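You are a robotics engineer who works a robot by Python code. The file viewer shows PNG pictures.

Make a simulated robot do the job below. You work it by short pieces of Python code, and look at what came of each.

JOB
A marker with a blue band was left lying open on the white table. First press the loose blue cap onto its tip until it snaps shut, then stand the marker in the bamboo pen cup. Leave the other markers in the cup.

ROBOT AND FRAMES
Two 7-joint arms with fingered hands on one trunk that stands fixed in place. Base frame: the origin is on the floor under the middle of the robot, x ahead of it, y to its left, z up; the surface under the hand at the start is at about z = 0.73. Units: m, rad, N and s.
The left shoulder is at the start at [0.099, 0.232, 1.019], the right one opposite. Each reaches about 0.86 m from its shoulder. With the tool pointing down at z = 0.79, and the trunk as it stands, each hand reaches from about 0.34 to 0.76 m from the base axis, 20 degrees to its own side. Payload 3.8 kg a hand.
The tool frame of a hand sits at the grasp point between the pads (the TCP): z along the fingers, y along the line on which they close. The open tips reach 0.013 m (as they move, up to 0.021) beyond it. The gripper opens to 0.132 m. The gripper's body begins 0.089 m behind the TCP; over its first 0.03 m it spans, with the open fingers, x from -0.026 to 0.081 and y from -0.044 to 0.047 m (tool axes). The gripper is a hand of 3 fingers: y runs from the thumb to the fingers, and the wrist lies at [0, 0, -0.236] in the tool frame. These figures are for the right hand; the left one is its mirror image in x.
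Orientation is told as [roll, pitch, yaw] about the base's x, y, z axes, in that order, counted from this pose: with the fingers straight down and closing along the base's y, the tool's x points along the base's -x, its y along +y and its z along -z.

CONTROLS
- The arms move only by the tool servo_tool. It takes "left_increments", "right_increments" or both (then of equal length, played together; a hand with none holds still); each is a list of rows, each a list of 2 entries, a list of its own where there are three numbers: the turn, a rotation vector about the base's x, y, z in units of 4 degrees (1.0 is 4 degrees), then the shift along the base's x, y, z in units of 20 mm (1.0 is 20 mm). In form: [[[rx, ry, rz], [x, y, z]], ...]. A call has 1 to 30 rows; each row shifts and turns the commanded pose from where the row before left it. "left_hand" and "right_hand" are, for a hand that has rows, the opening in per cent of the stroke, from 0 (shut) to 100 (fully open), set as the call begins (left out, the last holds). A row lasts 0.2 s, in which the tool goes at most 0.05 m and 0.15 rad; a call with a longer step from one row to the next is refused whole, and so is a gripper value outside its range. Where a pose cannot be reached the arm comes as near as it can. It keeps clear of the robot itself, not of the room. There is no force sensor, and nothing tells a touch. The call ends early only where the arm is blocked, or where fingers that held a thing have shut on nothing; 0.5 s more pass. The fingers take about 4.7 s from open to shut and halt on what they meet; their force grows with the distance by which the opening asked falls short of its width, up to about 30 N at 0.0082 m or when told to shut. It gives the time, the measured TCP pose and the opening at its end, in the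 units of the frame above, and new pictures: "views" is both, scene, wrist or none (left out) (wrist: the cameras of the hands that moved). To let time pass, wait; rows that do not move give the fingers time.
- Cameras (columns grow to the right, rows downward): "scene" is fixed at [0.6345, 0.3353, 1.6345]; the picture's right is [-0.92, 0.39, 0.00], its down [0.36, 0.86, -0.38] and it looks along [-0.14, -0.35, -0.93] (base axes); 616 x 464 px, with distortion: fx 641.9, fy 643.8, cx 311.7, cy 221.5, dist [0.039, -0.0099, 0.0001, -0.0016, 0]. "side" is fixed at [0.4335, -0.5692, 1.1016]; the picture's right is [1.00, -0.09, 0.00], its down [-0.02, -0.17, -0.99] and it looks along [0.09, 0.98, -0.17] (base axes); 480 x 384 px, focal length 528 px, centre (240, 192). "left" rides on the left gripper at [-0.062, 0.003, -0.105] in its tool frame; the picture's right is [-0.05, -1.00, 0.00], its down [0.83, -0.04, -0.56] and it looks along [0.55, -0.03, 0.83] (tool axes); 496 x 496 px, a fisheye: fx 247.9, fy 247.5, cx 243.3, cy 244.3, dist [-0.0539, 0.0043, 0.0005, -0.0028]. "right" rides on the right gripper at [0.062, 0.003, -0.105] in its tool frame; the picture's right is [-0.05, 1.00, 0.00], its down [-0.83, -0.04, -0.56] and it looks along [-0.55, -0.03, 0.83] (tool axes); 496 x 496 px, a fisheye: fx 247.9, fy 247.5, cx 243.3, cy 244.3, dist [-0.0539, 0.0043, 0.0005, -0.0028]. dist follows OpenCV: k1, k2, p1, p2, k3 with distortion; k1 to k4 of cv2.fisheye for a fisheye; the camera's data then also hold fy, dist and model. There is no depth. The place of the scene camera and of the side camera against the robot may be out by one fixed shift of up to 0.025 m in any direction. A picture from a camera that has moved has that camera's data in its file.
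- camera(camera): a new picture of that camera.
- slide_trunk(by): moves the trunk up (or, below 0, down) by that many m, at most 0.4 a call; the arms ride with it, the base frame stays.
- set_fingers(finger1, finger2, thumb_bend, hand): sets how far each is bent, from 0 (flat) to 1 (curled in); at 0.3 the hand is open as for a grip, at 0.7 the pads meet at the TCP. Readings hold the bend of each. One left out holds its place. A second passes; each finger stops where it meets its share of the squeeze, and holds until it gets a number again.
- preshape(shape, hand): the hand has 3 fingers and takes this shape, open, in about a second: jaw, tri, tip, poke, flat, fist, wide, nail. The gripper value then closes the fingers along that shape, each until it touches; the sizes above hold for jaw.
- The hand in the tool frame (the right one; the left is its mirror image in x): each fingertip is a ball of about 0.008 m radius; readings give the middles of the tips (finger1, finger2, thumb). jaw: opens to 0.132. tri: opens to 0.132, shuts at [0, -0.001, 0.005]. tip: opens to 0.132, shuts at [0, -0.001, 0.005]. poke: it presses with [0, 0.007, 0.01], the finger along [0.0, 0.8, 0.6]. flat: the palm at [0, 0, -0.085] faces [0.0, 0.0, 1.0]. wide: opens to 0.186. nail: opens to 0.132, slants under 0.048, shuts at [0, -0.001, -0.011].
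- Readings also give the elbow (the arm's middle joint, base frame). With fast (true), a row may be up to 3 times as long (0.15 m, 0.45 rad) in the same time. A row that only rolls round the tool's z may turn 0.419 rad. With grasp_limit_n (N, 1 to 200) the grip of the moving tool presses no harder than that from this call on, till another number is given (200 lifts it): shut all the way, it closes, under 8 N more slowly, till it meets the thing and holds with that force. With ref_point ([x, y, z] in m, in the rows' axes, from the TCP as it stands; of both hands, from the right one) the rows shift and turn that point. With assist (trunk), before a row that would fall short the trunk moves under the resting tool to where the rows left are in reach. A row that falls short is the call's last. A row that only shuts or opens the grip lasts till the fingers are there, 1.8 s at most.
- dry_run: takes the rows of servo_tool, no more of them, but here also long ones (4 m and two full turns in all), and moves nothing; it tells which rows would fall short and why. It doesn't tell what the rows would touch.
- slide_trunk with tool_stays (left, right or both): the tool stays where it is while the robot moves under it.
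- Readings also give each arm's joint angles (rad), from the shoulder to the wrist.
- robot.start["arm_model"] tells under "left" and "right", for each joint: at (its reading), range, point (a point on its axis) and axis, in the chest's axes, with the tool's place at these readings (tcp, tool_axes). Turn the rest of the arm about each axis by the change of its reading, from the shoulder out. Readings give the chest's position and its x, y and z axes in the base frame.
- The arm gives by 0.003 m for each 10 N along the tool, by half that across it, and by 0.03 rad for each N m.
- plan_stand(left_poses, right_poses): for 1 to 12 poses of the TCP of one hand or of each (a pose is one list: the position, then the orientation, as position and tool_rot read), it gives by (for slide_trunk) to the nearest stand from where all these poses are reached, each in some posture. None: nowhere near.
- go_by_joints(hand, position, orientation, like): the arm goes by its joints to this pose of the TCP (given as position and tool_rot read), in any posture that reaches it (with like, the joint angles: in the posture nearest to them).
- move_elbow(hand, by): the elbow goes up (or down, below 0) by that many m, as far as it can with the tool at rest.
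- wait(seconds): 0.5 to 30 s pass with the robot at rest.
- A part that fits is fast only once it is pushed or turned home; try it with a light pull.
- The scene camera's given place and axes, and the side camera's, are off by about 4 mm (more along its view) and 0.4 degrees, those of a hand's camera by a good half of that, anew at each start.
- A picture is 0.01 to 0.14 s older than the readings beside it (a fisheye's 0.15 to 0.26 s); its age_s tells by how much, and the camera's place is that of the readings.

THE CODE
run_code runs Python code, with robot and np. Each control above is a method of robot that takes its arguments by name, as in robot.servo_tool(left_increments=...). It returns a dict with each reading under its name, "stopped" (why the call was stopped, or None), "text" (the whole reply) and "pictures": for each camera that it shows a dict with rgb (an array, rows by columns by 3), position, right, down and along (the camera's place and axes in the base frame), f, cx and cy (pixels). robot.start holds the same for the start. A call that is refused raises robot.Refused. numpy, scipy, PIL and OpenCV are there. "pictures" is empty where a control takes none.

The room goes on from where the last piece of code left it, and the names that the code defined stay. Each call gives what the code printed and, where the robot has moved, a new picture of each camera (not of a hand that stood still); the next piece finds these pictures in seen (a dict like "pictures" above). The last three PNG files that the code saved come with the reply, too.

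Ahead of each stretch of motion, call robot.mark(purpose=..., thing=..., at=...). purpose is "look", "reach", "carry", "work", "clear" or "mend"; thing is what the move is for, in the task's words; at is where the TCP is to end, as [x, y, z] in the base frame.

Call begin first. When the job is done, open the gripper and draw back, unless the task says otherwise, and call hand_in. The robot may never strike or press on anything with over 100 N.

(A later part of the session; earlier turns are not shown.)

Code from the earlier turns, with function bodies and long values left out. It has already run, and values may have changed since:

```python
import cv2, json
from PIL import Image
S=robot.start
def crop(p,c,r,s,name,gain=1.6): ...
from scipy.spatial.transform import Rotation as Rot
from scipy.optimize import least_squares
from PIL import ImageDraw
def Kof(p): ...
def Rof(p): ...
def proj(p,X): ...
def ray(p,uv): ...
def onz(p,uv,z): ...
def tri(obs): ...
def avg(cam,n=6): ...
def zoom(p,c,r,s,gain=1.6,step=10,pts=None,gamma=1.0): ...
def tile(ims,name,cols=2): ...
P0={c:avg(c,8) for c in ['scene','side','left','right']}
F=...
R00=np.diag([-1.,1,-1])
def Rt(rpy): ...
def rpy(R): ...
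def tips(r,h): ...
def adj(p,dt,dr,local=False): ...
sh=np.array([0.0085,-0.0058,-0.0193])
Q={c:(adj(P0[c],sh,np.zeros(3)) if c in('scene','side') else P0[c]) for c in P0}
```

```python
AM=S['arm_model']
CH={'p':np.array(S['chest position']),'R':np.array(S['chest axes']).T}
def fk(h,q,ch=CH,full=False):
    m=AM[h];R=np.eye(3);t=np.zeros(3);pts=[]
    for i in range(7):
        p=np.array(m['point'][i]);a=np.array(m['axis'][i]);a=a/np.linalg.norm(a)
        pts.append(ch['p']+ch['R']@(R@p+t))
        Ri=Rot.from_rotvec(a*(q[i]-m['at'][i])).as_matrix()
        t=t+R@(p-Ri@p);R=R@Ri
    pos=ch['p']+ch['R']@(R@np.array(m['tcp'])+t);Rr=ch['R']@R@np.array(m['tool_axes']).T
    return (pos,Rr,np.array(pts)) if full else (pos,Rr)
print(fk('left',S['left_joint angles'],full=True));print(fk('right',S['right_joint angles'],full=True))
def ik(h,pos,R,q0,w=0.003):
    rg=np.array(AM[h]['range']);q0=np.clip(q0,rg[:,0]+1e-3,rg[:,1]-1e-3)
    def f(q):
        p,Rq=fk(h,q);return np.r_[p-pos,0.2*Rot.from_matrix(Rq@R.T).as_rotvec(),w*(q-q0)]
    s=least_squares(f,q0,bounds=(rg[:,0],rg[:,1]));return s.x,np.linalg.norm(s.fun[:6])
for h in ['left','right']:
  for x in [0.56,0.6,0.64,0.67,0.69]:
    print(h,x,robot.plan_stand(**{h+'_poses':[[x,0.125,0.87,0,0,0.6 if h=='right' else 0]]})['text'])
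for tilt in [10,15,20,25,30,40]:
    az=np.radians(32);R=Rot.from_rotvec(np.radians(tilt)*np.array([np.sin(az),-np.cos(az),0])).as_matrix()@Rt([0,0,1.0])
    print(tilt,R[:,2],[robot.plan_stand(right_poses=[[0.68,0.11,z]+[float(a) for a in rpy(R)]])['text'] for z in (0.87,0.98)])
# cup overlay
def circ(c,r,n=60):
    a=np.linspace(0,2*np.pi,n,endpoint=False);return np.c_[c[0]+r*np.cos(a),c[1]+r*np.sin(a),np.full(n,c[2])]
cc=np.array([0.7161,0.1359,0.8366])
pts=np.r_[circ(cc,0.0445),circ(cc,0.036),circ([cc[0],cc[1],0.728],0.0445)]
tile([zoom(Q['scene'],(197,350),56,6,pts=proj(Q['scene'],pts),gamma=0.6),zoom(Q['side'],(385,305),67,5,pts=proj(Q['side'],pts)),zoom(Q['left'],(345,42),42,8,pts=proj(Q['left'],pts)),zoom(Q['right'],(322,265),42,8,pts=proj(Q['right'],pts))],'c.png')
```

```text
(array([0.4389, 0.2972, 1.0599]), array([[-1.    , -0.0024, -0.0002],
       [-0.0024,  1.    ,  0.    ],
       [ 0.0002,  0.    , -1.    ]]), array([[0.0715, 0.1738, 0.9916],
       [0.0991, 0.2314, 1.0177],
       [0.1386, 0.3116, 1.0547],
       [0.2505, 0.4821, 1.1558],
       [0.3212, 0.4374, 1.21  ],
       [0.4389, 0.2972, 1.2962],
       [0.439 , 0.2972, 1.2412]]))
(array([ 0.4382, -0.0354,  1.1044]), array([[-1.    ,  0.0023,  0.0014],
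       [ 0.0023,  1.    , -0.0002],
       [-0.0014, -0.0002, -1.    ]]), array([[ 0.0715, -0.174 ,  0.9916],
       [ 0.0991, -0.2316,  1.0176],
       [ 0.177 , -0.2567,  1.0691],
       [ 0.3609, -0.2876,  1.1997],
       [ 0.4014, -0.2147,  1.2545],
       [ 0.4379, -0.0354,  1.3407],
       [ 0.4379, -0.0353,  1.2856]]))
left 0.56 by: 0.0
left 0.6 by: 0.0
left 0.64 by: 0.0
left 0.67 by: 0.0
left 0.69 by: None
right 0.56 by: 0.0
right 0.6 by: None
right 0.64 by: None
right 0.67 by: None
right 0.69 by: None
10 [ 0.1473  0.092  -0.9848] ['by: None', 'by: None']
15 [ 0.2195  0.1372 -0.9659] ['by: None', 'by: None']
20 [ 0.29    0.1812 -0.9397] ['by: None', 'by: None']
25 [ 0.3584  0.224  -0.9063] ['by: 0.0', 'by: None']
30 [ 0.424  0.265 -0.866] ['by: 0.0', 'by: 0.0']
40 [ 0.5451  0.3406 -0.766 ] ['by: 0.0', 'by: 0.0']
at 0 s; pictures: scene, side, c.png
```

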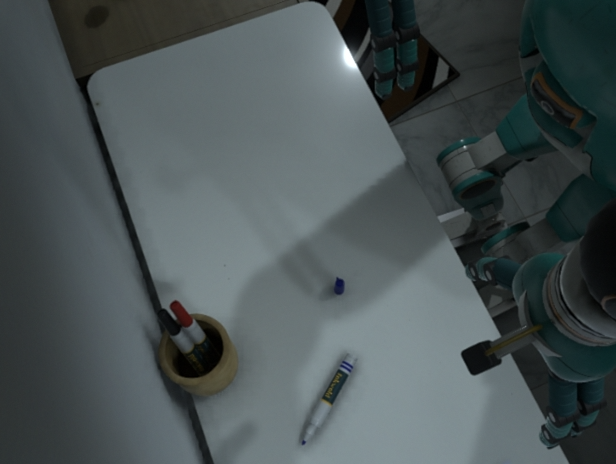

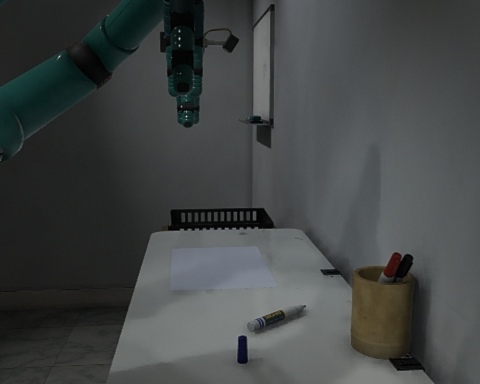

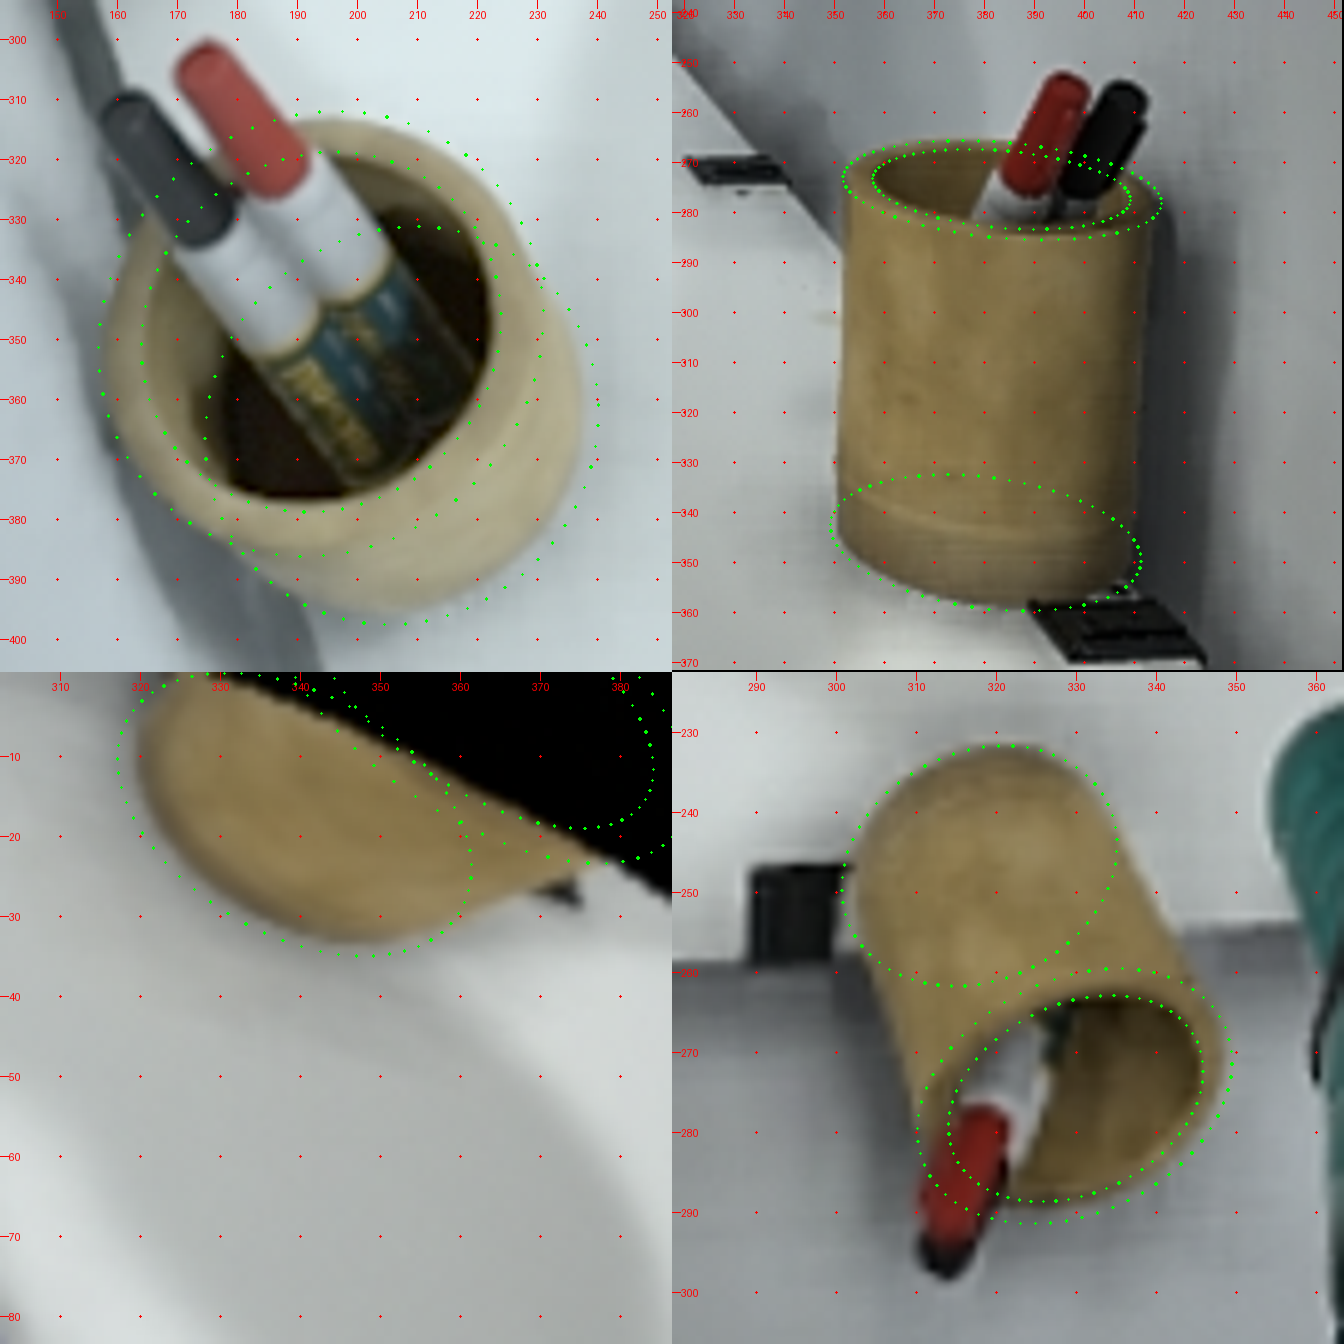

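```python
CMD={h:[np.array(S[h+'_position']),Rt(S[h+'_tool_rot'])] for h in ['left','right']}
def ease(n):
    t=np.arange(1,n+1)/n; return 0.5-0.5*np.cos(np.pi*t)
def path(h,pos,R=None,n=10,via=None,rs=(0,1),lin=False,start=None):
    p0,R0=CMD[h] if start is None else start; R=R0 if R is None else R
    ctl=[p0]+[np.array(v,float) for v in (via or [])]+[np.array(pos,float)]
    rv=Rot.from_matrix(R@R0.T).as_rotvec();out=[]
    for s in (np.arange(1,n+1)/n if lin else ease(n)):
        c=ctl
        while len(c)>1:c=[a*(1-s)+b*s for a,b in zip(c[:-1],c[1:])]
        u=np.clip((s-rs[0])/(rs[1]-rs[0]),0,1)
        out.append((c[0],Rot.from_rotvec(rv*u).as_matrix()@R0))
    return out
def rows(h,poses):
    p,R=CMD[h];o=[]
    for q,Rq in poses:
        o.append([[float(a) for a in Rot.from_matrix(Rq@R.T).as_rotvec()/np.radians(4)],[float(a) for a in (q-p)/0.02]]);p,R=q,Rq
    return o
def show(r,hs=('left','right')):
    print('t',r['time_s'],'stopped',r['stopped'],'chest',r.get('chest position'))
    for h in hs:
        e=np.array(r[h+'_position'])-CMD[h][0];er=Rot.from_matrix(Rt(r[h+'_tool_rot'])@CMD[h][1].T).as_rotvec()
        print(h,r[h+'_position'],r[h+'_tool_rot'],'err',e,er,'w',r[h+'_grip_width'],'\n   tips',r[h+'_fingertips'],r[h+'_bend'],'\n   q',r[h+'_joint angles'],'elbow',r[h+'_elbow'])
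LAST=S
def go(left=None,right=None,quiet=False,**kw):
    global LAST
    a={}
    if left:a['left_increments']=rows('left',left)
    if right:a['right_increments']=rows('right',right)
    r=robot.servo_tool(**a,**kw)
    if left:CMD['left']=list(left[-1])
    if right:CMD['right']=list(right[-1])
    LAST=r
    if r['stopped']:print(r['text'])
    if not quiet:show(r,[h for h,v in (('left',left),('right',right)) if v])
    return r
def dry(left=None,right=None):
    a={}
    if left:a['left_increments']=rows('left',left)
    if right:a['right_increments']=rows('right',right)
    for k,v in a.items():
        v=np.array(v);print(k,'max step',np.linalg.norm(v[:,0],axis=1).max()*np.radians(4),np.linalg.norm(v[:,1],axis=1).max()*0.02)
    print(robot.dry_run(**a)['text'])
def Rside(az,down=0):
    az=np.radians(az);d=np.radians(down)
    z=np.array([np.cos(az)*np.cos(d),np.sin(az)*np.cos(d),-np.sin(d)]);y=np.array([-np.sin(az),np.cos(az),0]);return np.c_[np.cross(y,z),y,z]
RL=Rt([0,0,np.radians(36.6)]);RR=Rt([0,0,np.radians(65)])
pl=path('left',[0.596,0.2516,0.785],RL,19,via=[[0.59,0.253,0.93]],rs=(0,.95))
pr=path('right',[0.5117,0.1074,0.80],RR,19,via=[[0.508,0.10,0.96]],rs=(0,.95))
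dry(pl,pr)
for pos,R in [([0.53,0.12,0.82],Rside(-30)),([0.69,0.135,0.94],Rside(-50,8)),([0.69,0.135,0.86],Rside(-50,8))]:
    print(rpy(R),robot.plan_stand(left_poses=[pos+[float(a) for a in rpy(R)]])['text'],ik('left',pos,R,np.array(S['left_joint angles'])))
print(robot.plan_stand(right_poses=[[0.53,0.12,z]+[float(a) for a in rpy(RR)] for z in (0.85,0.93)])['text'])
```

```text
left_increments max step 0.05552726515621793 0.027050739503488148
right_increments max step 0.09887488383685693 0.028902334938097095
every row is in reach
left fingertips at the last pose, as now bent (base frame): [[0.562, 0.318, 0.78], [0.543, 0.303, 0.78], [0.642, 0.191, 0.781]]
right fingertips at the last pose, as now bent (base frame): [[0.44, 0.127, 0.794], [0.45, 0.149, 0.794], [0.58, 0.075, 0.795]]
solution.py:74: UserWarning: Gimbal lock detected. Setting third angle to zero since it is not possible to uniquely determine all angles.
[-0.5236 -1.5708  0.    ] by: 0.0 (array([ 0.4708,  0.5498, -0.159 ,  2.34  , -2.8623,  0.5068, -1.3384]), np.float64(0.00027851893667621733))
[ 0.     -1.4312 -0.8727] by: 0.0 (array([ 2.1434,  1.4331, -1.7722,  1.7377, -2.0483, -0.2588, -0.9544]), np.float64(0.00031931130266038))
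[ 0.     -1.4312 -0.8727] by: 0.0 (array([ 1.1556,  1.078 , -0.4937,  1.6587, -1.2703,  0.3686, -2.2816]), np.float64(0.0003309650115042184))
by: 0.0
at 0 s; pictures: scene, side
```

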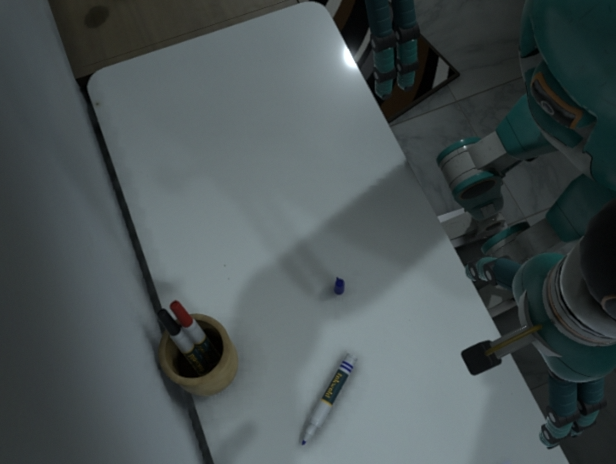

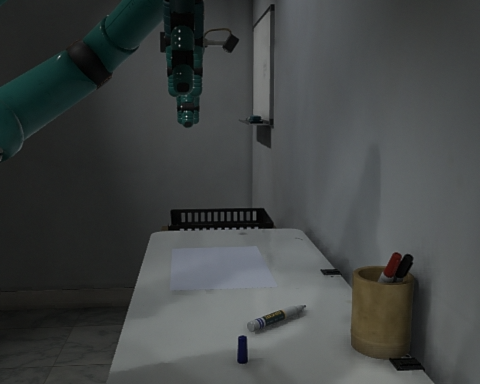

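```python
import warnings; warnings.filterwarnings('ignore')
robot.mark(purpose='reach',thing='marker with the blue band (left hand) and loose blue cap (right hand)',at=[0.596,0.2516,0.746])
r1=go(pl,pr,left_hand=23,right_hand=20)
P1={c:avg(c,6) for c in ['scene','side','left','right']}
def big(p,name,gain=1.6,s=2,pts=None,gamma=1.):
    h,w=p['rgb'].shape[:2];r=max(h,w)//2
    zoom(p,(r,r),r,s,gain,step=40,pts=pts,gamma=gamma).crop((0,0,w*s,h*s)).save(name)
big(P1['left'],'a.png',pts=proj(P1['left'],tips(r1,'left')));big(P1['right'],'b.png',pts=proj(P1['right'],tips(r1,'right')))
```

```text
t 4.3 stopped None chest [0.0552, -0.0005, 1.0031]
left [0.5959, 0.2521, 0.7849] [0.003, -0.002, 0.636] err [-0.0001  0.0005 -0.0001] [ 0.0036  0.0002 -0.0028] w 0.0295 
   tips [[-0.0123, 0.0228, 0.0057], [0.0125, 0.0231, 0.005], [0.0001, -0.0241, 0.0037]] [0.61, 0.61, 0.61] 
   q [2.189, 1.211, -1.656, 1.496, -1.335, 1.377, -0.213] elbow [0.3561, 0.4217, 1.0735]
right [0.5122, 0.1065, 0.7992] [0.002, -0.002, 1.133] err [ 0.0005 -0.0009 -0.0008] [ 0.0027  0.001  -0.0015] w 0.0264 
   tips [[0.013, 0.0208, 0.0055], [-0.0127, 0.0208, 0.0049], [0.0002, -0.0223, 0.004]] [0.62, 0.62, 0.62] 
   q [2.222, 0.405, -1.367, 1.283, 1.667, -1.555, -1.346] elbow [0.4197, -0.1784, 1.0378]
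at 4 s; pictures: scene, right, left, side, a.png, b.png
```

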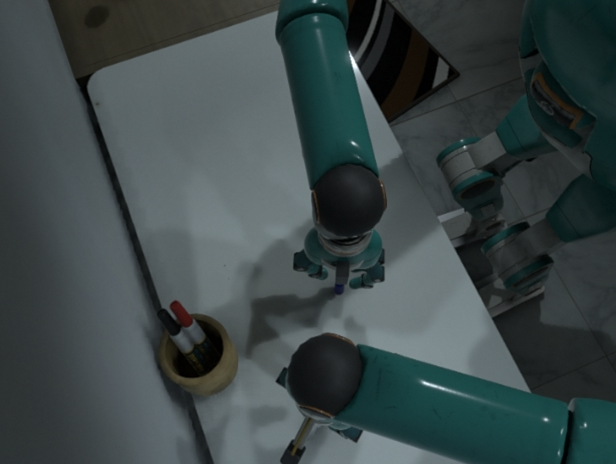

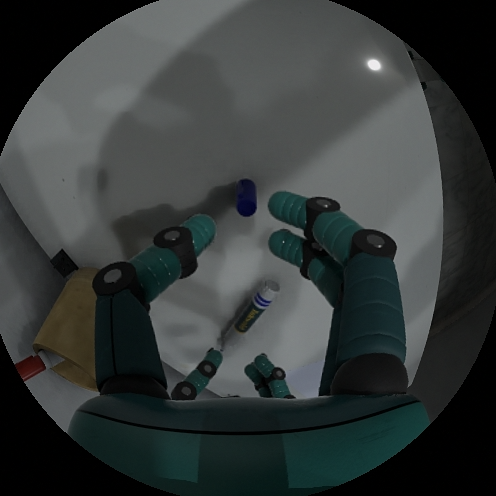

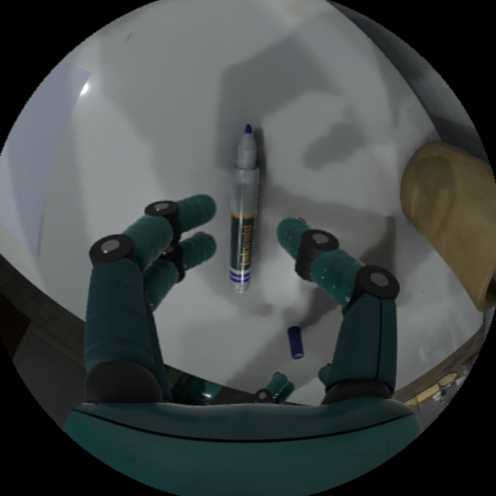

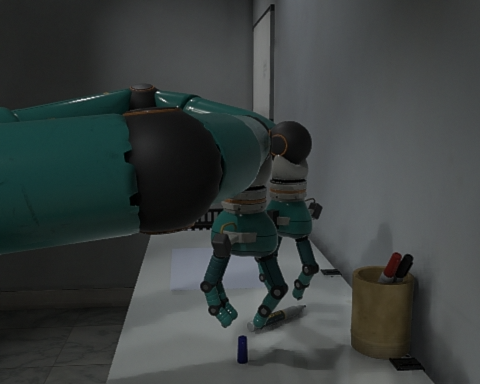

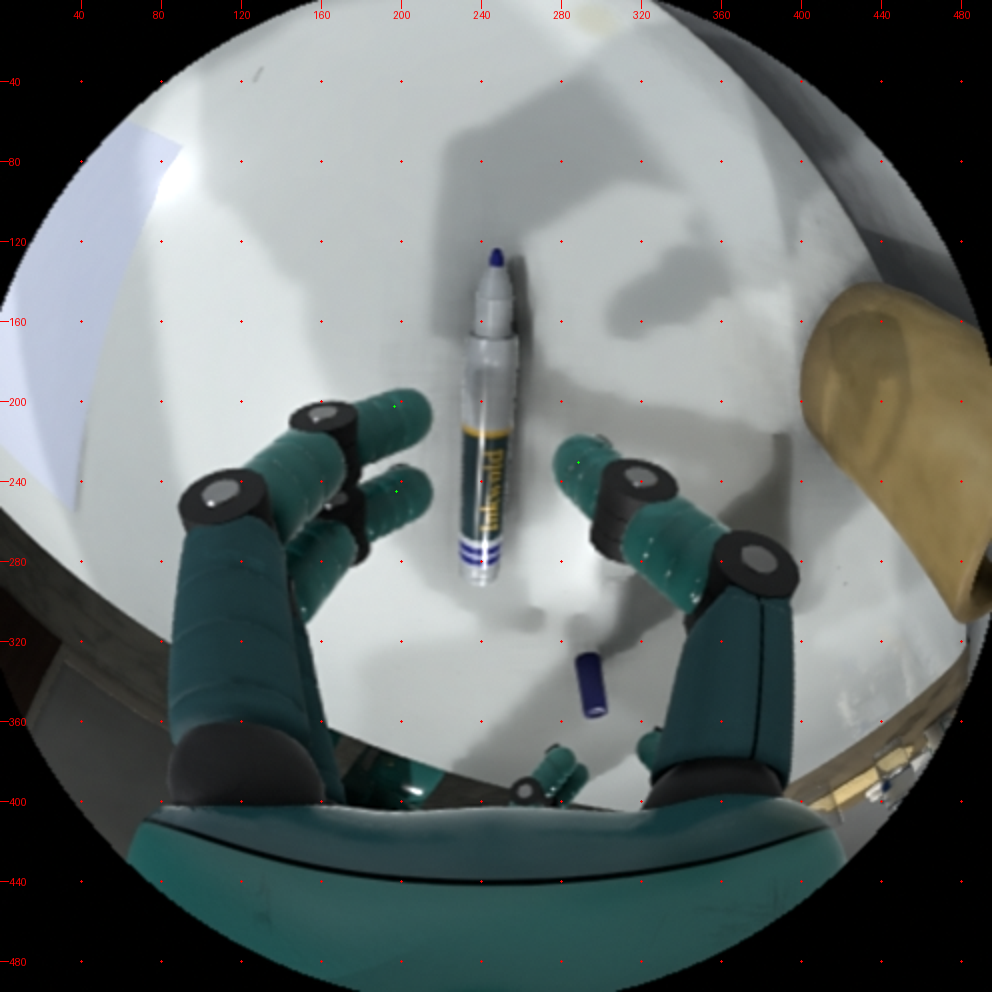

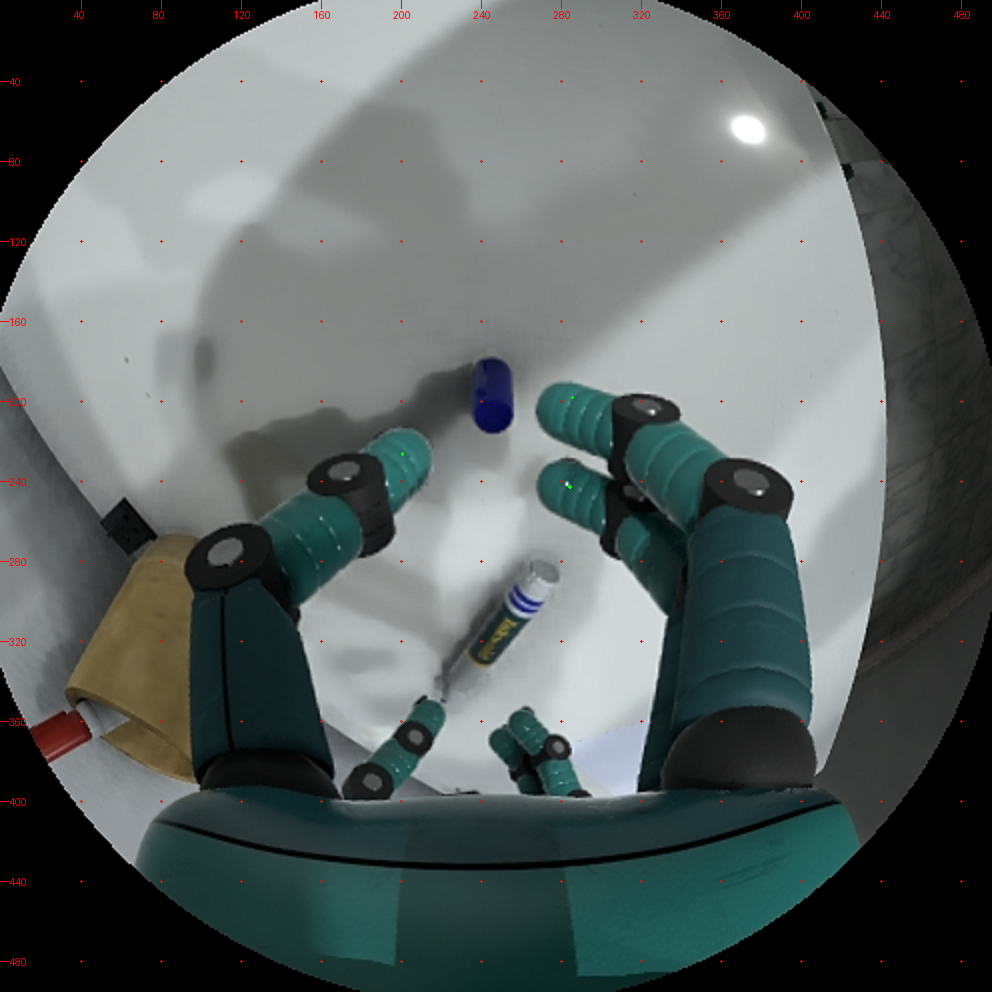

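```python
def ballpts(p,c,r,n=24):
    d=c-p['position'];d/=np.linalg.norm(d);u=np.cross(d,p['down']);u/=np.linalg.norm(u);v=np.cross(d,u)
    a=np.linspace(0,2*np.pi,n,endpoint=False);return proj(p,np.r_[[c],c+r*(np.outer(np.cos(a),u)+np.outer(np.sin(a),v))])
def tipov(p,r,hs=('left','right')): return np.concatenate([ballpts(p,c,0.008) for h in hs for c in tips(r,h)])
zoom(P1['left'],(246,210),90,7,pts=tipov(P1['left'],r1)).save('a.png')
zoom(P1['right'],(245,235),70,9,pts=tipov(P1['right'],r1),gamma=.7).save('b.png')
tile([zoom(P1['left'],(295,360),42,8,pts=tipov(P1['left'],r1),gamma=.7),zoom(P1['right'],(245,330),56,6,pts=tipov(P1['right'],r1),gamma=.7),zoom(P1['side'],(260,320),56,6,pts=tipov(Q['side'],r1),gamma=.7),zoom(P1['scene'],(340,280),42,8,pts=tipov(Q['scene'],r1),gamma=.7)],'c.png')
```

```text
at 4 s; pictures: a.png, b.png, c.png
```

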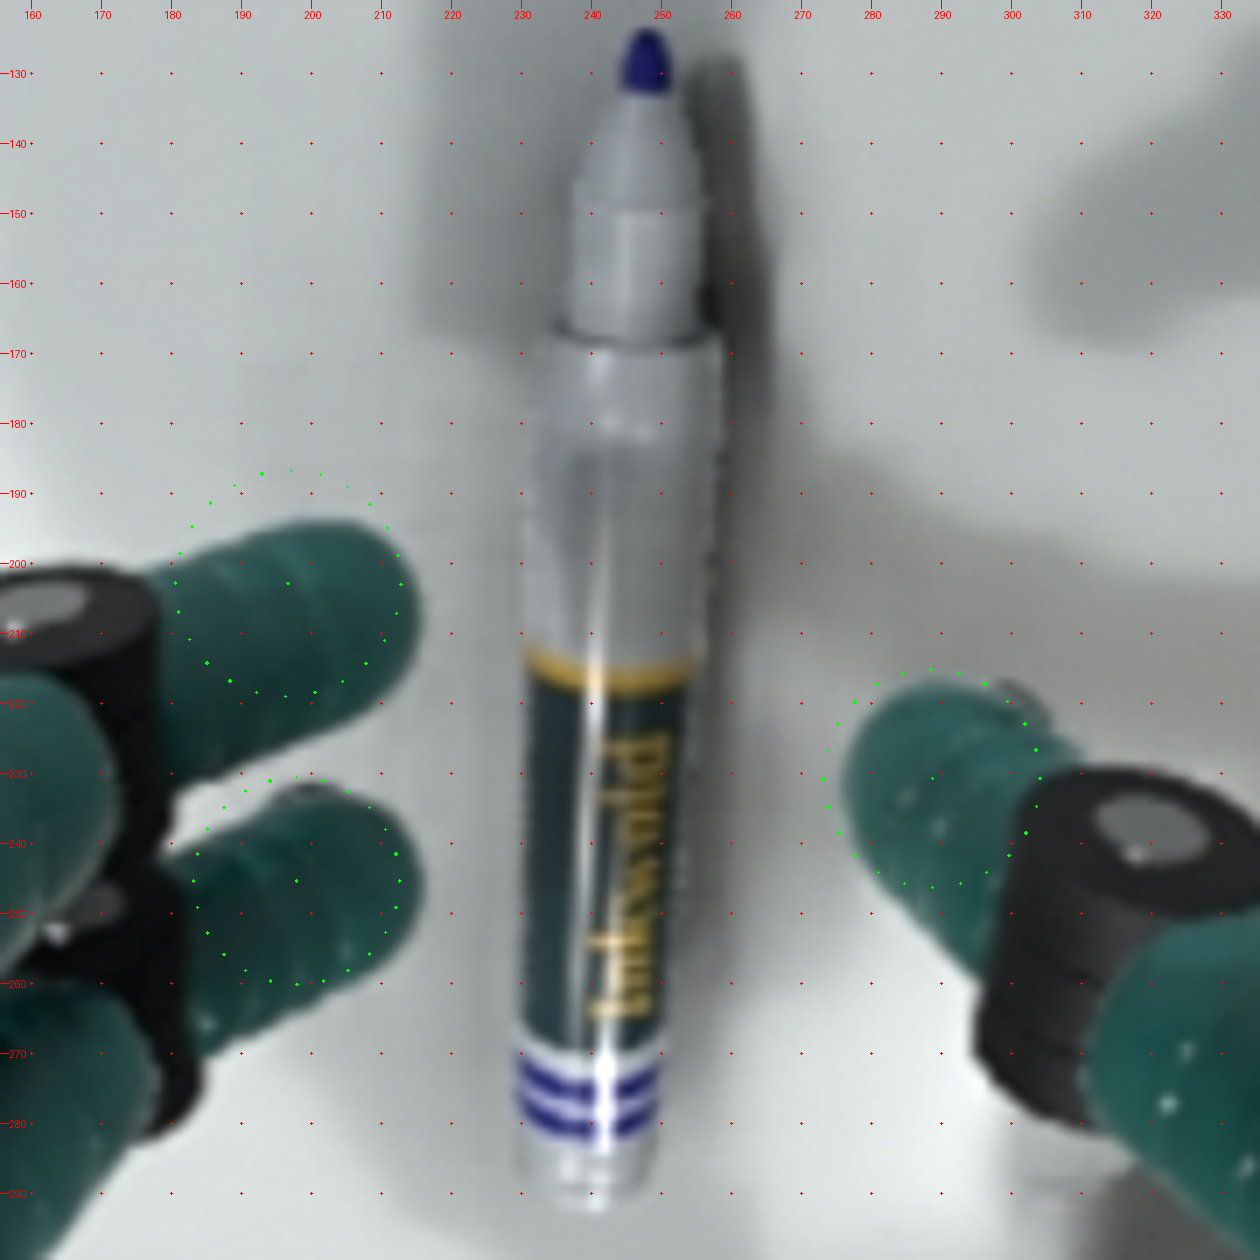

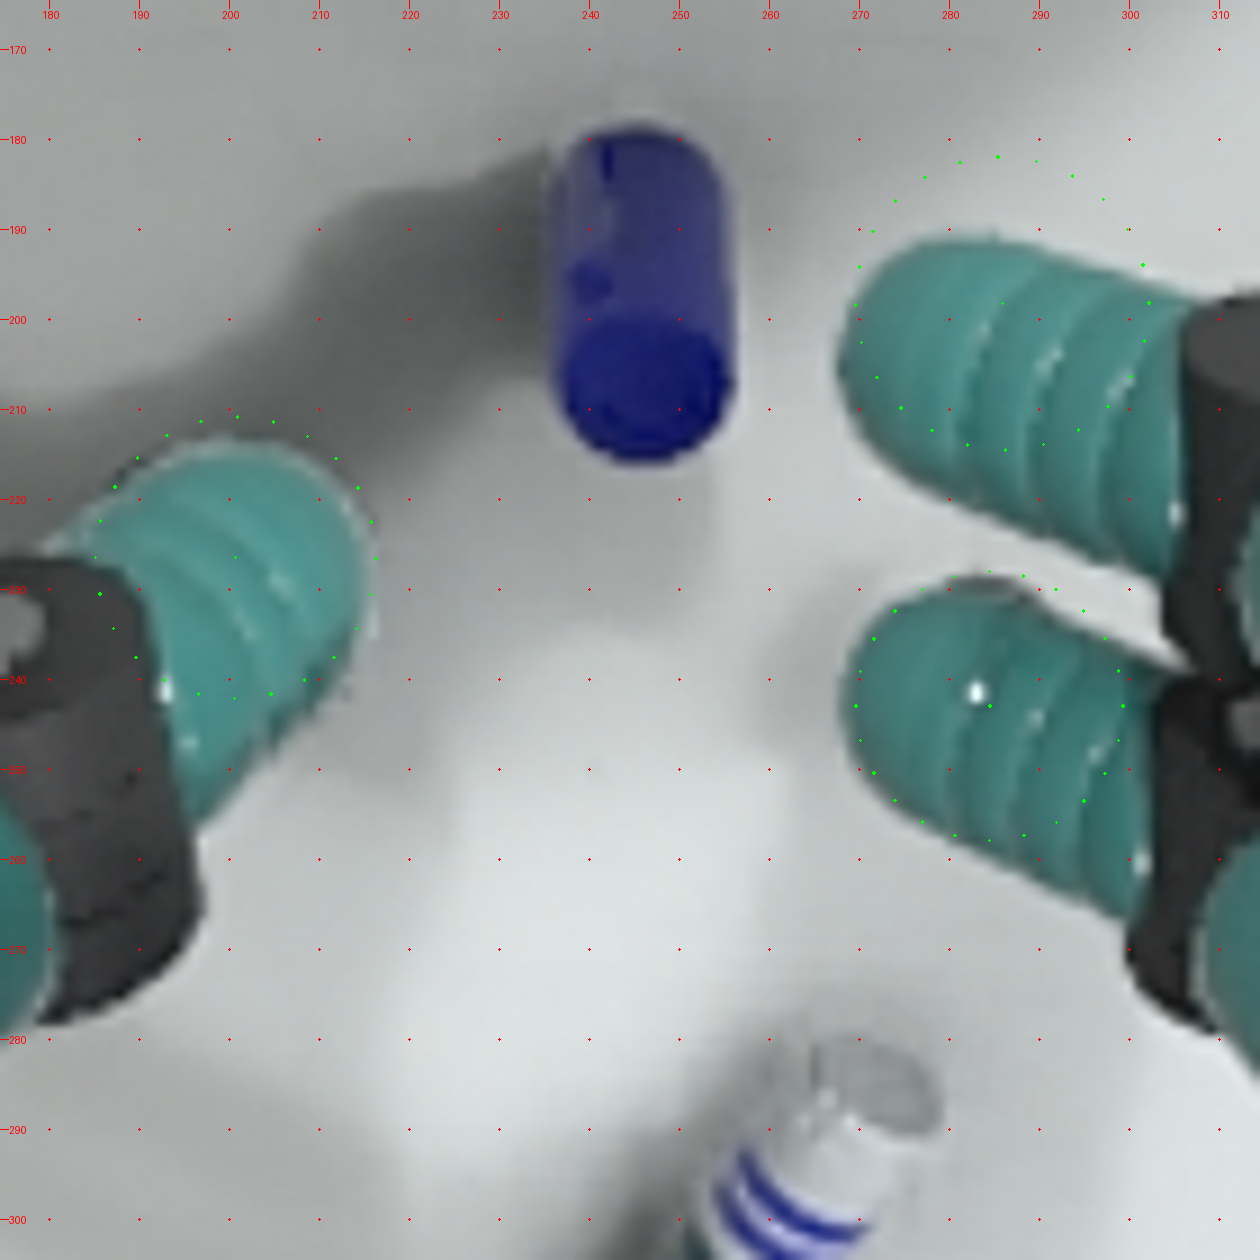

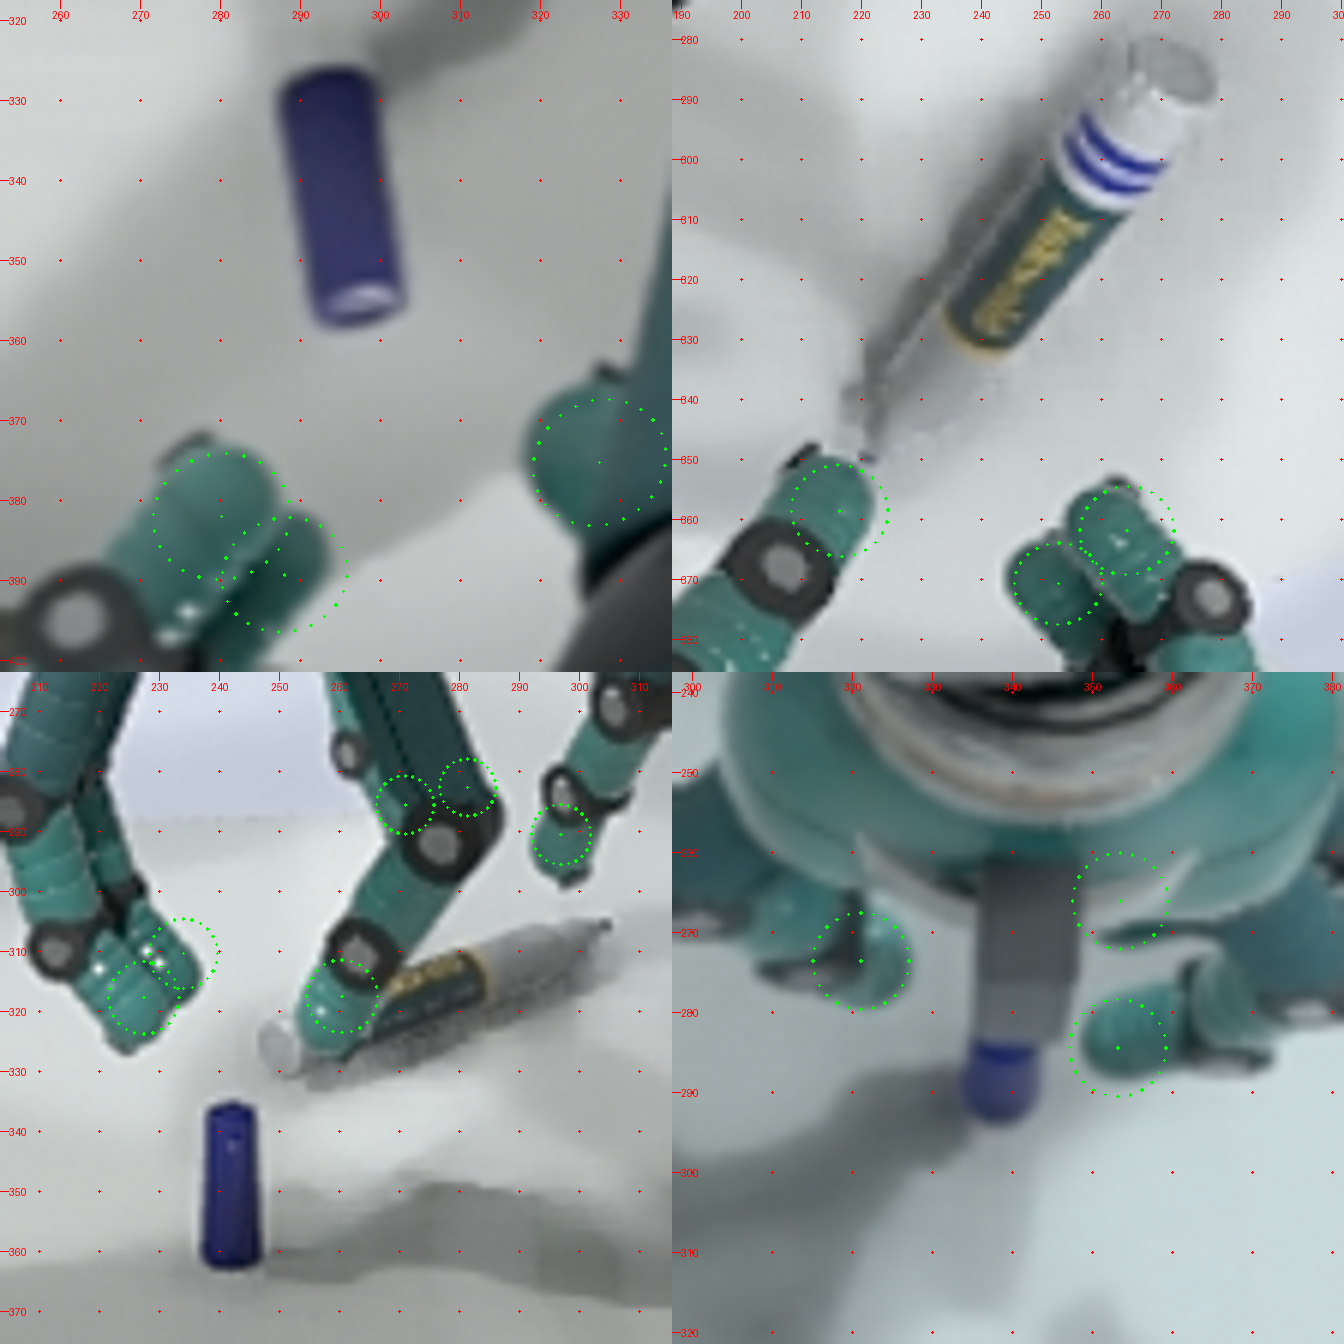

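```python
F1={'nib':{'left':(247.7,129),'right':(221,349.5)},'yellow':{'left':(242.7,213.7),'right':(238.8,327.5)},'band':{'left':(239.6,273.3),'right':(262.8,298.2)},
'butt':{'right':(270.5,285.5)},'capbot':{'left':(293,328.3),'right':(245.3,187)},'captop':{'left':(297.3,356),'right':(246.3,207.7)}}
def tipsN(r,h):
    T=np.array(r[h+'_fingertips']);y=(T[0,1]+T[1,1])/2
    T=np.array([[np.sign(T[0,0])*0.0105,y,0.0053],[np.sign(T[1,0])*0.0105,y,0.0053],[0,T[2,1],0.0048]])
    return np.array(r[h+'_position'])+T@Rt(r[h+'_tool_rot']).T
TL,TR=tipsN(r1,'left'),tipsN(r1,'right');TL0,TR0=tipsN(S,'left'),tipsN(S,'right')
KN=[(P1,'left',TL[0],(200.8,208)),(P1,'left',TL[1],(202.5,246)),(P1,'left',TL[2],(290,231.5)),(P1,'left',TR[1],(279.5,380.5)),(P1,'left',TR[2],(326,373.5)),
(P1,'right',TR[0],(282.5,205.3)),(P1,'right',TR[1],(282,243.3)),(P1,'right',TR[2],(200.5,228)),(P1,'right',TL[2],(214.5,357)),(P1,'right',TL[1],(261.3,361)),(P1,'right',TL[0],(251,369.5)),
(P1,'side',TR[2],(260,320.3)),(P1,'side',TR[0],(226.8,318.7)),(P1,'side',TL[2],(297,292.3)),(P1,'scene',TR[2],(321.5,274)),(P1,'scene',TR[1],(353.5,283.5)),
(P0,'scene',TR0[0],(405,81)),(P0,'scene',TR0[1],(383,89.5)),(P0,'side',TR0[2],(182.5,82)),(P0,'side',TL0[2],(187,120))]
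cams=['scene','side','left','right'];names=list(F)
def cal(p,c,x=None):
    x=XC if x is None else x;i=cams.index(c)
    if i<2:return adj(p,x[24:27]+x[6*i:6*i+3],x[6*i+3:6*i+6])
    return adj(p,x[6*i:6*i+3],x[6*i+3:6*i+6],True)
def res(x):
    o=[]
    for j,k in enumerate(names):
        X=x[27+3*j:30+3*j]
        for PP,FF in ((P0,F),(P1,F1)):
            for c,uv in FF.get(k,{}).items(): o+=list((proj(cal(PP[c],c,x),X)[0]-uv)/(0.7 if j<6 else 1.5))
    for PP,c,X,uv in KN:o+=list((proj(cal(PP[c],c,x),X)[0]-uv)/1.0)
    for i in range(4):o+=list(x[6*i:6*i+3]/(0.003 if i<2 else 0.0015))+list(x[6*i+3:6*i+6]/(0.005 if i<2 else 0.003))
    return np.array(o)
x0=np.r_[np.zeros(24),sh,np.concatenate([tri([(Q[c],uv) for c,uv in F[k].items()])[0] for k in names])]
s=least_squares(res,x0,x_scale=0.001);XC=s.x;print(np.sqrt(np.mean(s.fun**2)),XC[:24].reshape(4,6),XC[24:27])
W={k:XC[27+3*j:30+3*j] for j,k in enumerate(names)};print(W)
pL=cal(P1['left'],'left');zm=np.mean([W[k][2] for k in('nib','yellow','band')])
ax=W['nib']-W['band'];ax[2]=0;ax/=np.linalg.norm(ax);print('yaw',np.degrees(np.arctan2(ax[1],ax[0])),zm)
for n,uv in dict(tip=(247.9,123.5),nibbase=(247.7,133),cone=(246.8,148.5),shoulder=(246,166.7),taper=(245,182),yellow=(242.7,213.7)).items():
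    X=onz(pL,uv,zm);print(n,X,(X-W['butt'])@ax)
for n,a,b in [('barrel',(230.5,213),(255,214.5)),('shoulder',(234.5,166),(257.5,167.3)),('neck',(237,158),(255.3,159))]:print(n,np.linalg.norm(onz(pL,a,zm)-onz(pL,b,zm)))
pR=cal(P1['right'],'right')
print('cap d',np.linalg.norm(onz(pR,(235.5,187),W['capbot'][2])-onz(pR,(255.3,187),W['capbot'][2])),np.linalg.norm(onz(pR,(236.3,208),W['captop'][2])-onz(pR,(256.3,207.5),W['captop'][2])))
```

```text
0.8382487062460717 [[-0.0014 -0.0023 -0.0007 -0.0006 -0.0003  0.0008]
 [ 0.0014  0.0023  0.0007 -0.0003 -0.0004  0.0016]
 [-0.0013 -0.0017 -0.003  -0.0039  0.0025 -0.0004]
 [ 0.0013 -0.0024 -0.0012 -0.0102  0.0036 -0.0009]] [ 0.0102 -0.0027 -0.0189]
{'captop': array([0.5107, 0.1107, 0.7658]), 'capbot': array([0.5109, 0.1106, 0.7299]), 'nib': array([0.6341, 0.2801, 0.739 ]), 'band': array([0.5455, 0.2141, 0.7406]), 'yellow': array([0.5883, 0.2458, 0.7408]), 'butt': array([0.5324, 0.2035, 0.7391]), 'cuptop': array([0.7162, 0.1369, 0.8384]), 'red': array([0.7162, 0.0915, 0.8828]), 'black': array([0.7331, 0.0939, 0.8792])}
yaw 36.729709765889936 0.7401080998497916
tip [0.6367 0.2824 0.7401] 0.13075182668978738
nibbase [0.6319 0.2786 0.7401] 0.12466801351743645
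cone [0.6239 0.2726 0.7401] 0.11464564042349691
shoulder [0.6143 0.2654 0.7401] 0.10264499192152786
taper [0.6059 0.2592 0.7401] 0.0922253412173365
yellow [0.5872 0.2457 0.7401] 0.06916649063112912
barrel 0.01672339965118422
shoulder 0.01441912124566564
neck 0.011337509846021864
cap d 0.014767319747231174 0.012316449637291657
at 4 s; pictures: none, as the robot has not moved
```

```python
gl=[0.5956,0.2523,0.7448];gr=[0.5123,0.1103,0.7585]
robot.mark(purpose='reach',thing='marker with the blue band (left hand) and loose blue cap (right hand)',at=gl)
r2=go(path('left',gl,RL,6),path('right',gr,RR,6),left_hand=18,right_hand=13)
def snap(n=5,cs=cams): return {c:cal(avg(c,n),c) for c in cs}
P2=snap()
tile([zoom(P2['left'],(246,200),110,3),zoom(P2['right'],(245,220),55,6,gamma=.7),zoom(P2['side'],(265,325),55,6,gamma=.7),zoom(P2['right'],(240,340),55,6,gamma=.7)],'a.png')
```

```text
t 6.0 stopped None chest [0.0551, -0.0004, 1.0031]
left [0.5965, 0.2514, 0.7455] [0.003, -0.002, 0.636] err [ 0.0009 -0.0009  0.0007] [ 0.0036  0.0002 -0.0028] w 0.0243 
   tips [[-0.0114, 0.0202, 0.0044], [0.0124, 0.0193, 0.0051], [-0.0001, -0.0207, 0.0035]] [0.63, 0.63, 0.63] 
   q [2.119, 1.19, -1.667, 1.496, -1.374, 1.306, -0.206] elbow [0.3631, 0.4235, 1.0538]
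right [0.5115, 0.1103, 0.7572] [0.002, -0.002, 1.133] err [-0.0008  0.     -0.0013] [ 0.0027  0.001  -0.0015] w 0.0171 
   tips [[0.0124, 0.0158, 0.005], [-0.0116, 0.0156, 0.0052], [0.0, -0.0178, 0.0034]] [0.65, 0.65, 0.65] 
   q [2.157, 0.375, -1.395, 1.271, 1.613, -1.504, -1.344] elbow [0.4216, -0.1735, 1.0138]
at 6 s; pictures: scene, right, left, side, a.png
```

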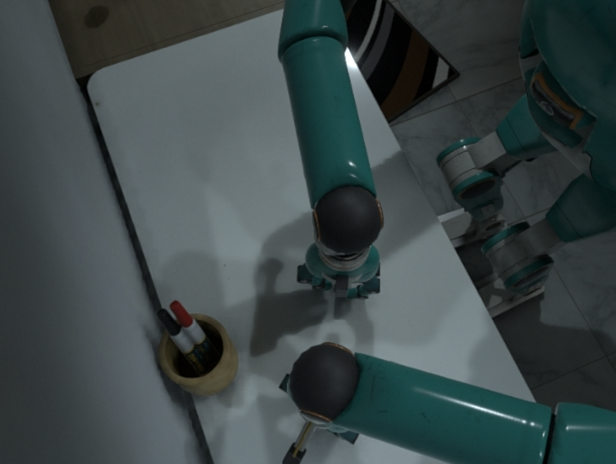

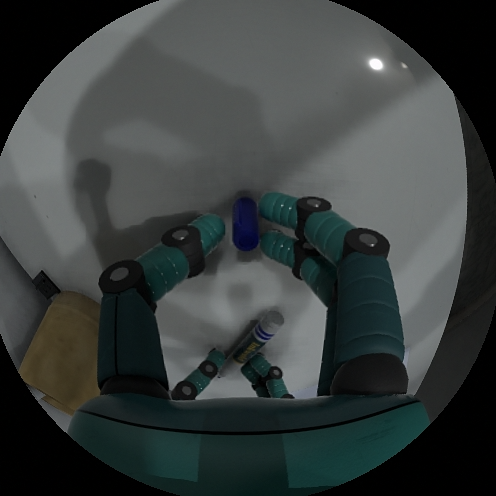

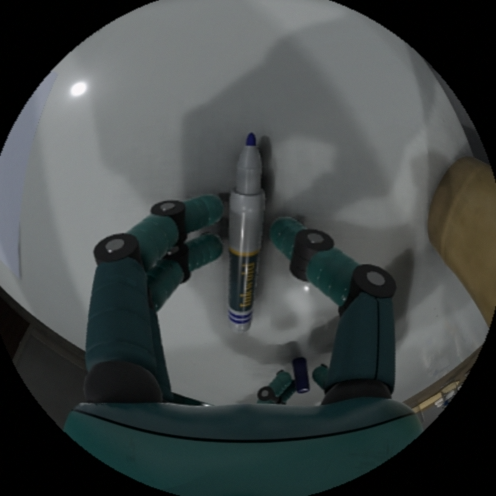

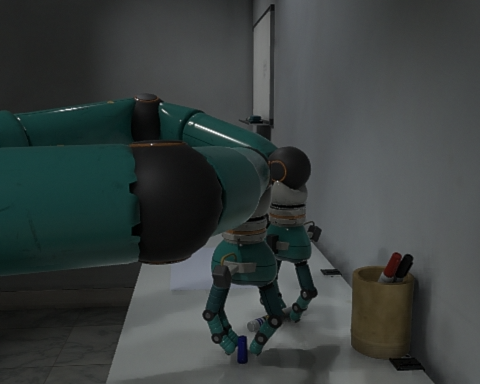

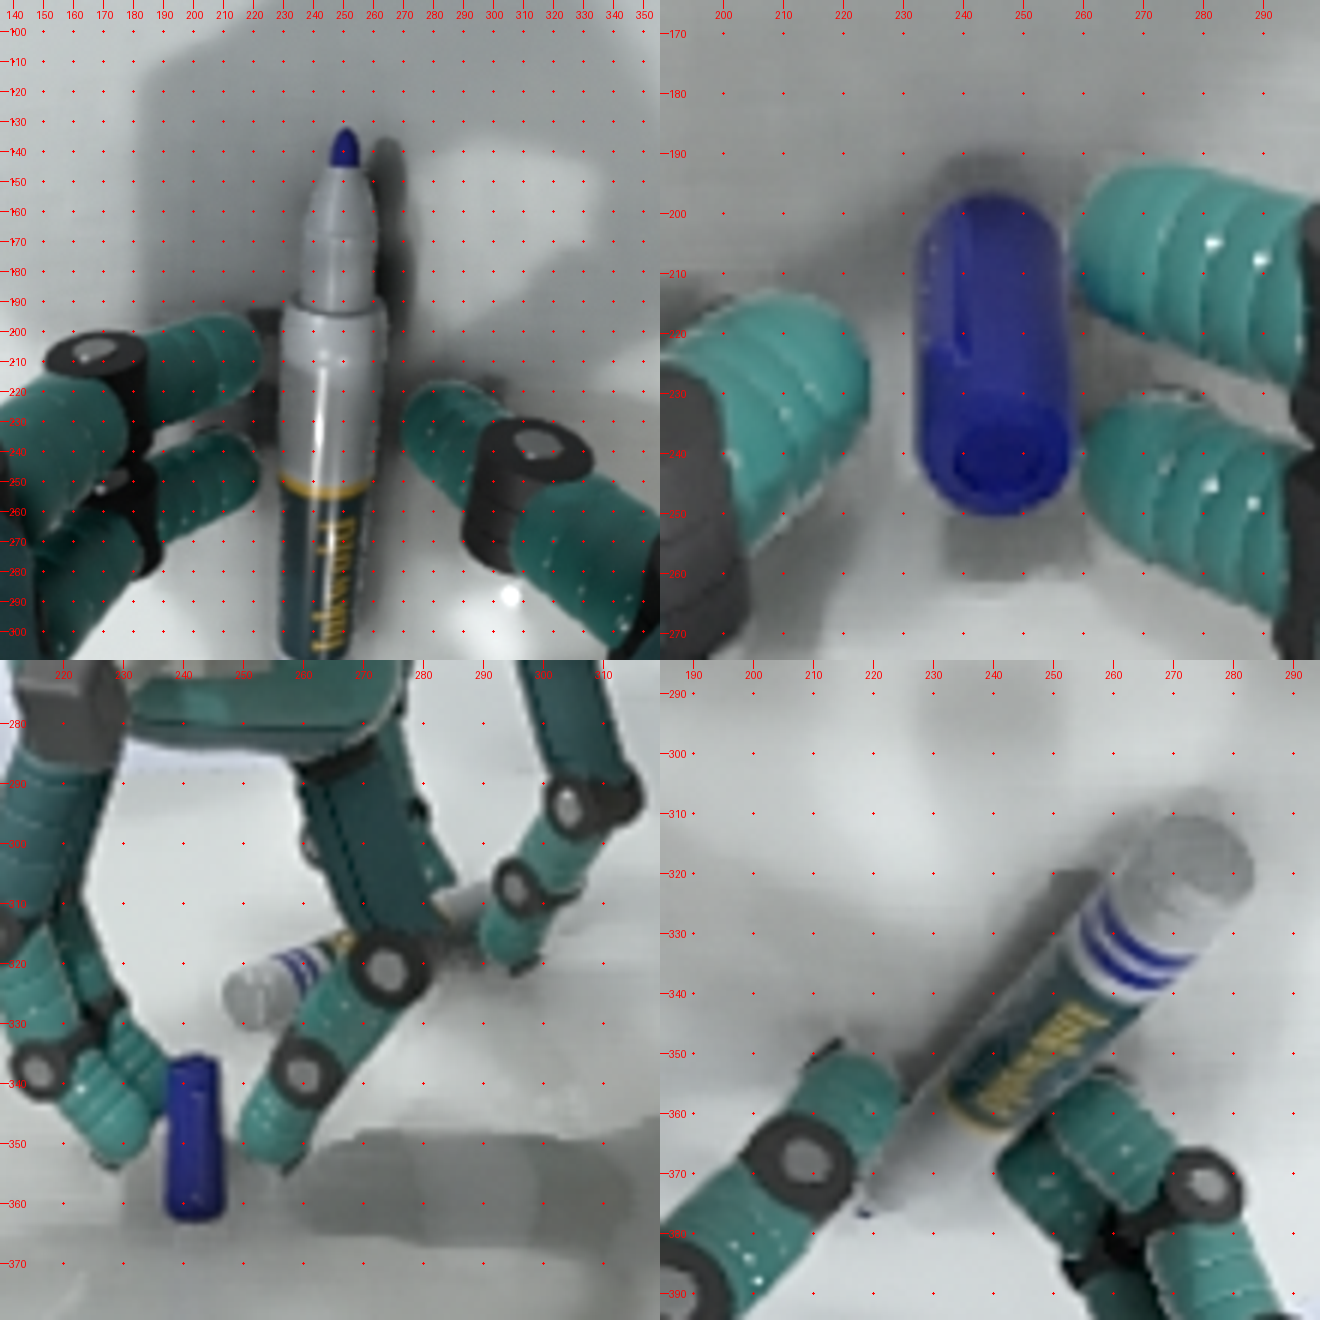

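```python
def hold(h,n=1): return [tuple(CMD[h])]*n
r3=go(hold('left'),hold('right'),left_hand=0,right_hand=0,grasp_limit_n=18)
print(r3['text'])
P3=snap()
tile([zoom(P3['left'],(246,230),110,3),zoom(P3['right'],(245,220),55,6,gamma=.7),zoom(P3['side'],(265,325),55,6,gamma=.7),zoom(P3['right'],(240,340),55,6,gamma=.7)],'a.png')
tile([zoom(P2['left'],(300,375),30,10,gamma=.7),zoom(P3['left'],(300,375),30,10,gamma=.7)],'b.png')
```

```text
t 7.3 stopped None chest [0.0552, -0.0005, 1.0031]
left [0.5966, 0.2514, 0.7456] [0.003, -0.002, 0.636] err [ 0.001  -0.0009  0.0008] [ 0.0036  0.0002 -0.0028] w 0.0143 
   tips [[-0.0124, 0.0145, 0.0055], [0.0115, 0.0146, 0.0047], [0.0, -0.0141, 0.0027]] [0.66, 0.66, 0.66] 
   q [2.119, 1.192, -1.667, 1.496, -1.374, 1.306, -0.204] elbow [0.3631, 0.4235, 1.0538]
right [0.5116, 0.1102, 0.7572] [0.002, -0.002, 1.133] err [-0.0007 -0.0001 -0.0013] [ 0.0027  0.001  -0.0015] w 0.0042 
   tips [[0.012, 0.0089, 0.0055], [-0.0113, 0.0078, 0.004], [-0.0006, -0.0083, 0.0036]] [0.69, 0.7, 0.69] 
   q [2.157, 0.375, -1.395, 1.271, 1.613, -1.504, -1.344] elbow [0.4216, -0.1735, 1.0138]
time_s: 7.3
left_position: [0.5966, 0.2514, 0.7456]
left_tool_rot: [0.003, -0.002, 0.636]
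left_grip_width: 0.0143
left_shape: jaw
left_bend: [0.66, 0.66, 0.66]
left_fingertips: [[-0.0124, 0.0145, 0.0055], [0.0115, 0.0146, 0.0047], [0.0, -0.0141, 0.0027]]
left_joint angles: [2.119, 1.192, -1.667, 1.496, -1.374, 1.306, -0.204]
left_elbow: [0.3631, 0.4235, 1.0538]
right_position: [0.5116, 0.1102, 0.7572]
right_tool_rot: [0.002, -0.002, 1.133]
right_grip_width: 0.0042
right_shape: jaw
right_bend: [0.69, 0.7, 0.69]
right_fingertips: [[0.012, 0.0089, 0.0055], [-0.0113, 0.0078, 0.004], [-0.0006, -0.0083, 0.0036]]
right_joint angles: [2.157, 0.375, -1.395, 1.271, 1.613, -1.504, -1.344]
right_elbow: [0.4216, -0.1735, 1.0138]
left joints allow a turn about the tool's z of: [2.793, -3.491]
right joints allow a turn about the tool's z of: [4.363, -1.571]
trunk travel left (down, up): [-0.302, 0.18]
chest position: [0.0552, -0.0005, 1.0031]
chest axes: [[0.8438, 0.0, -0.5367], [0.0, 1.0, 0.0], [0.5367, 0.0, 0.8438]]
at 7 s; pictures: scene, right, left, side, a.png, b.png
```

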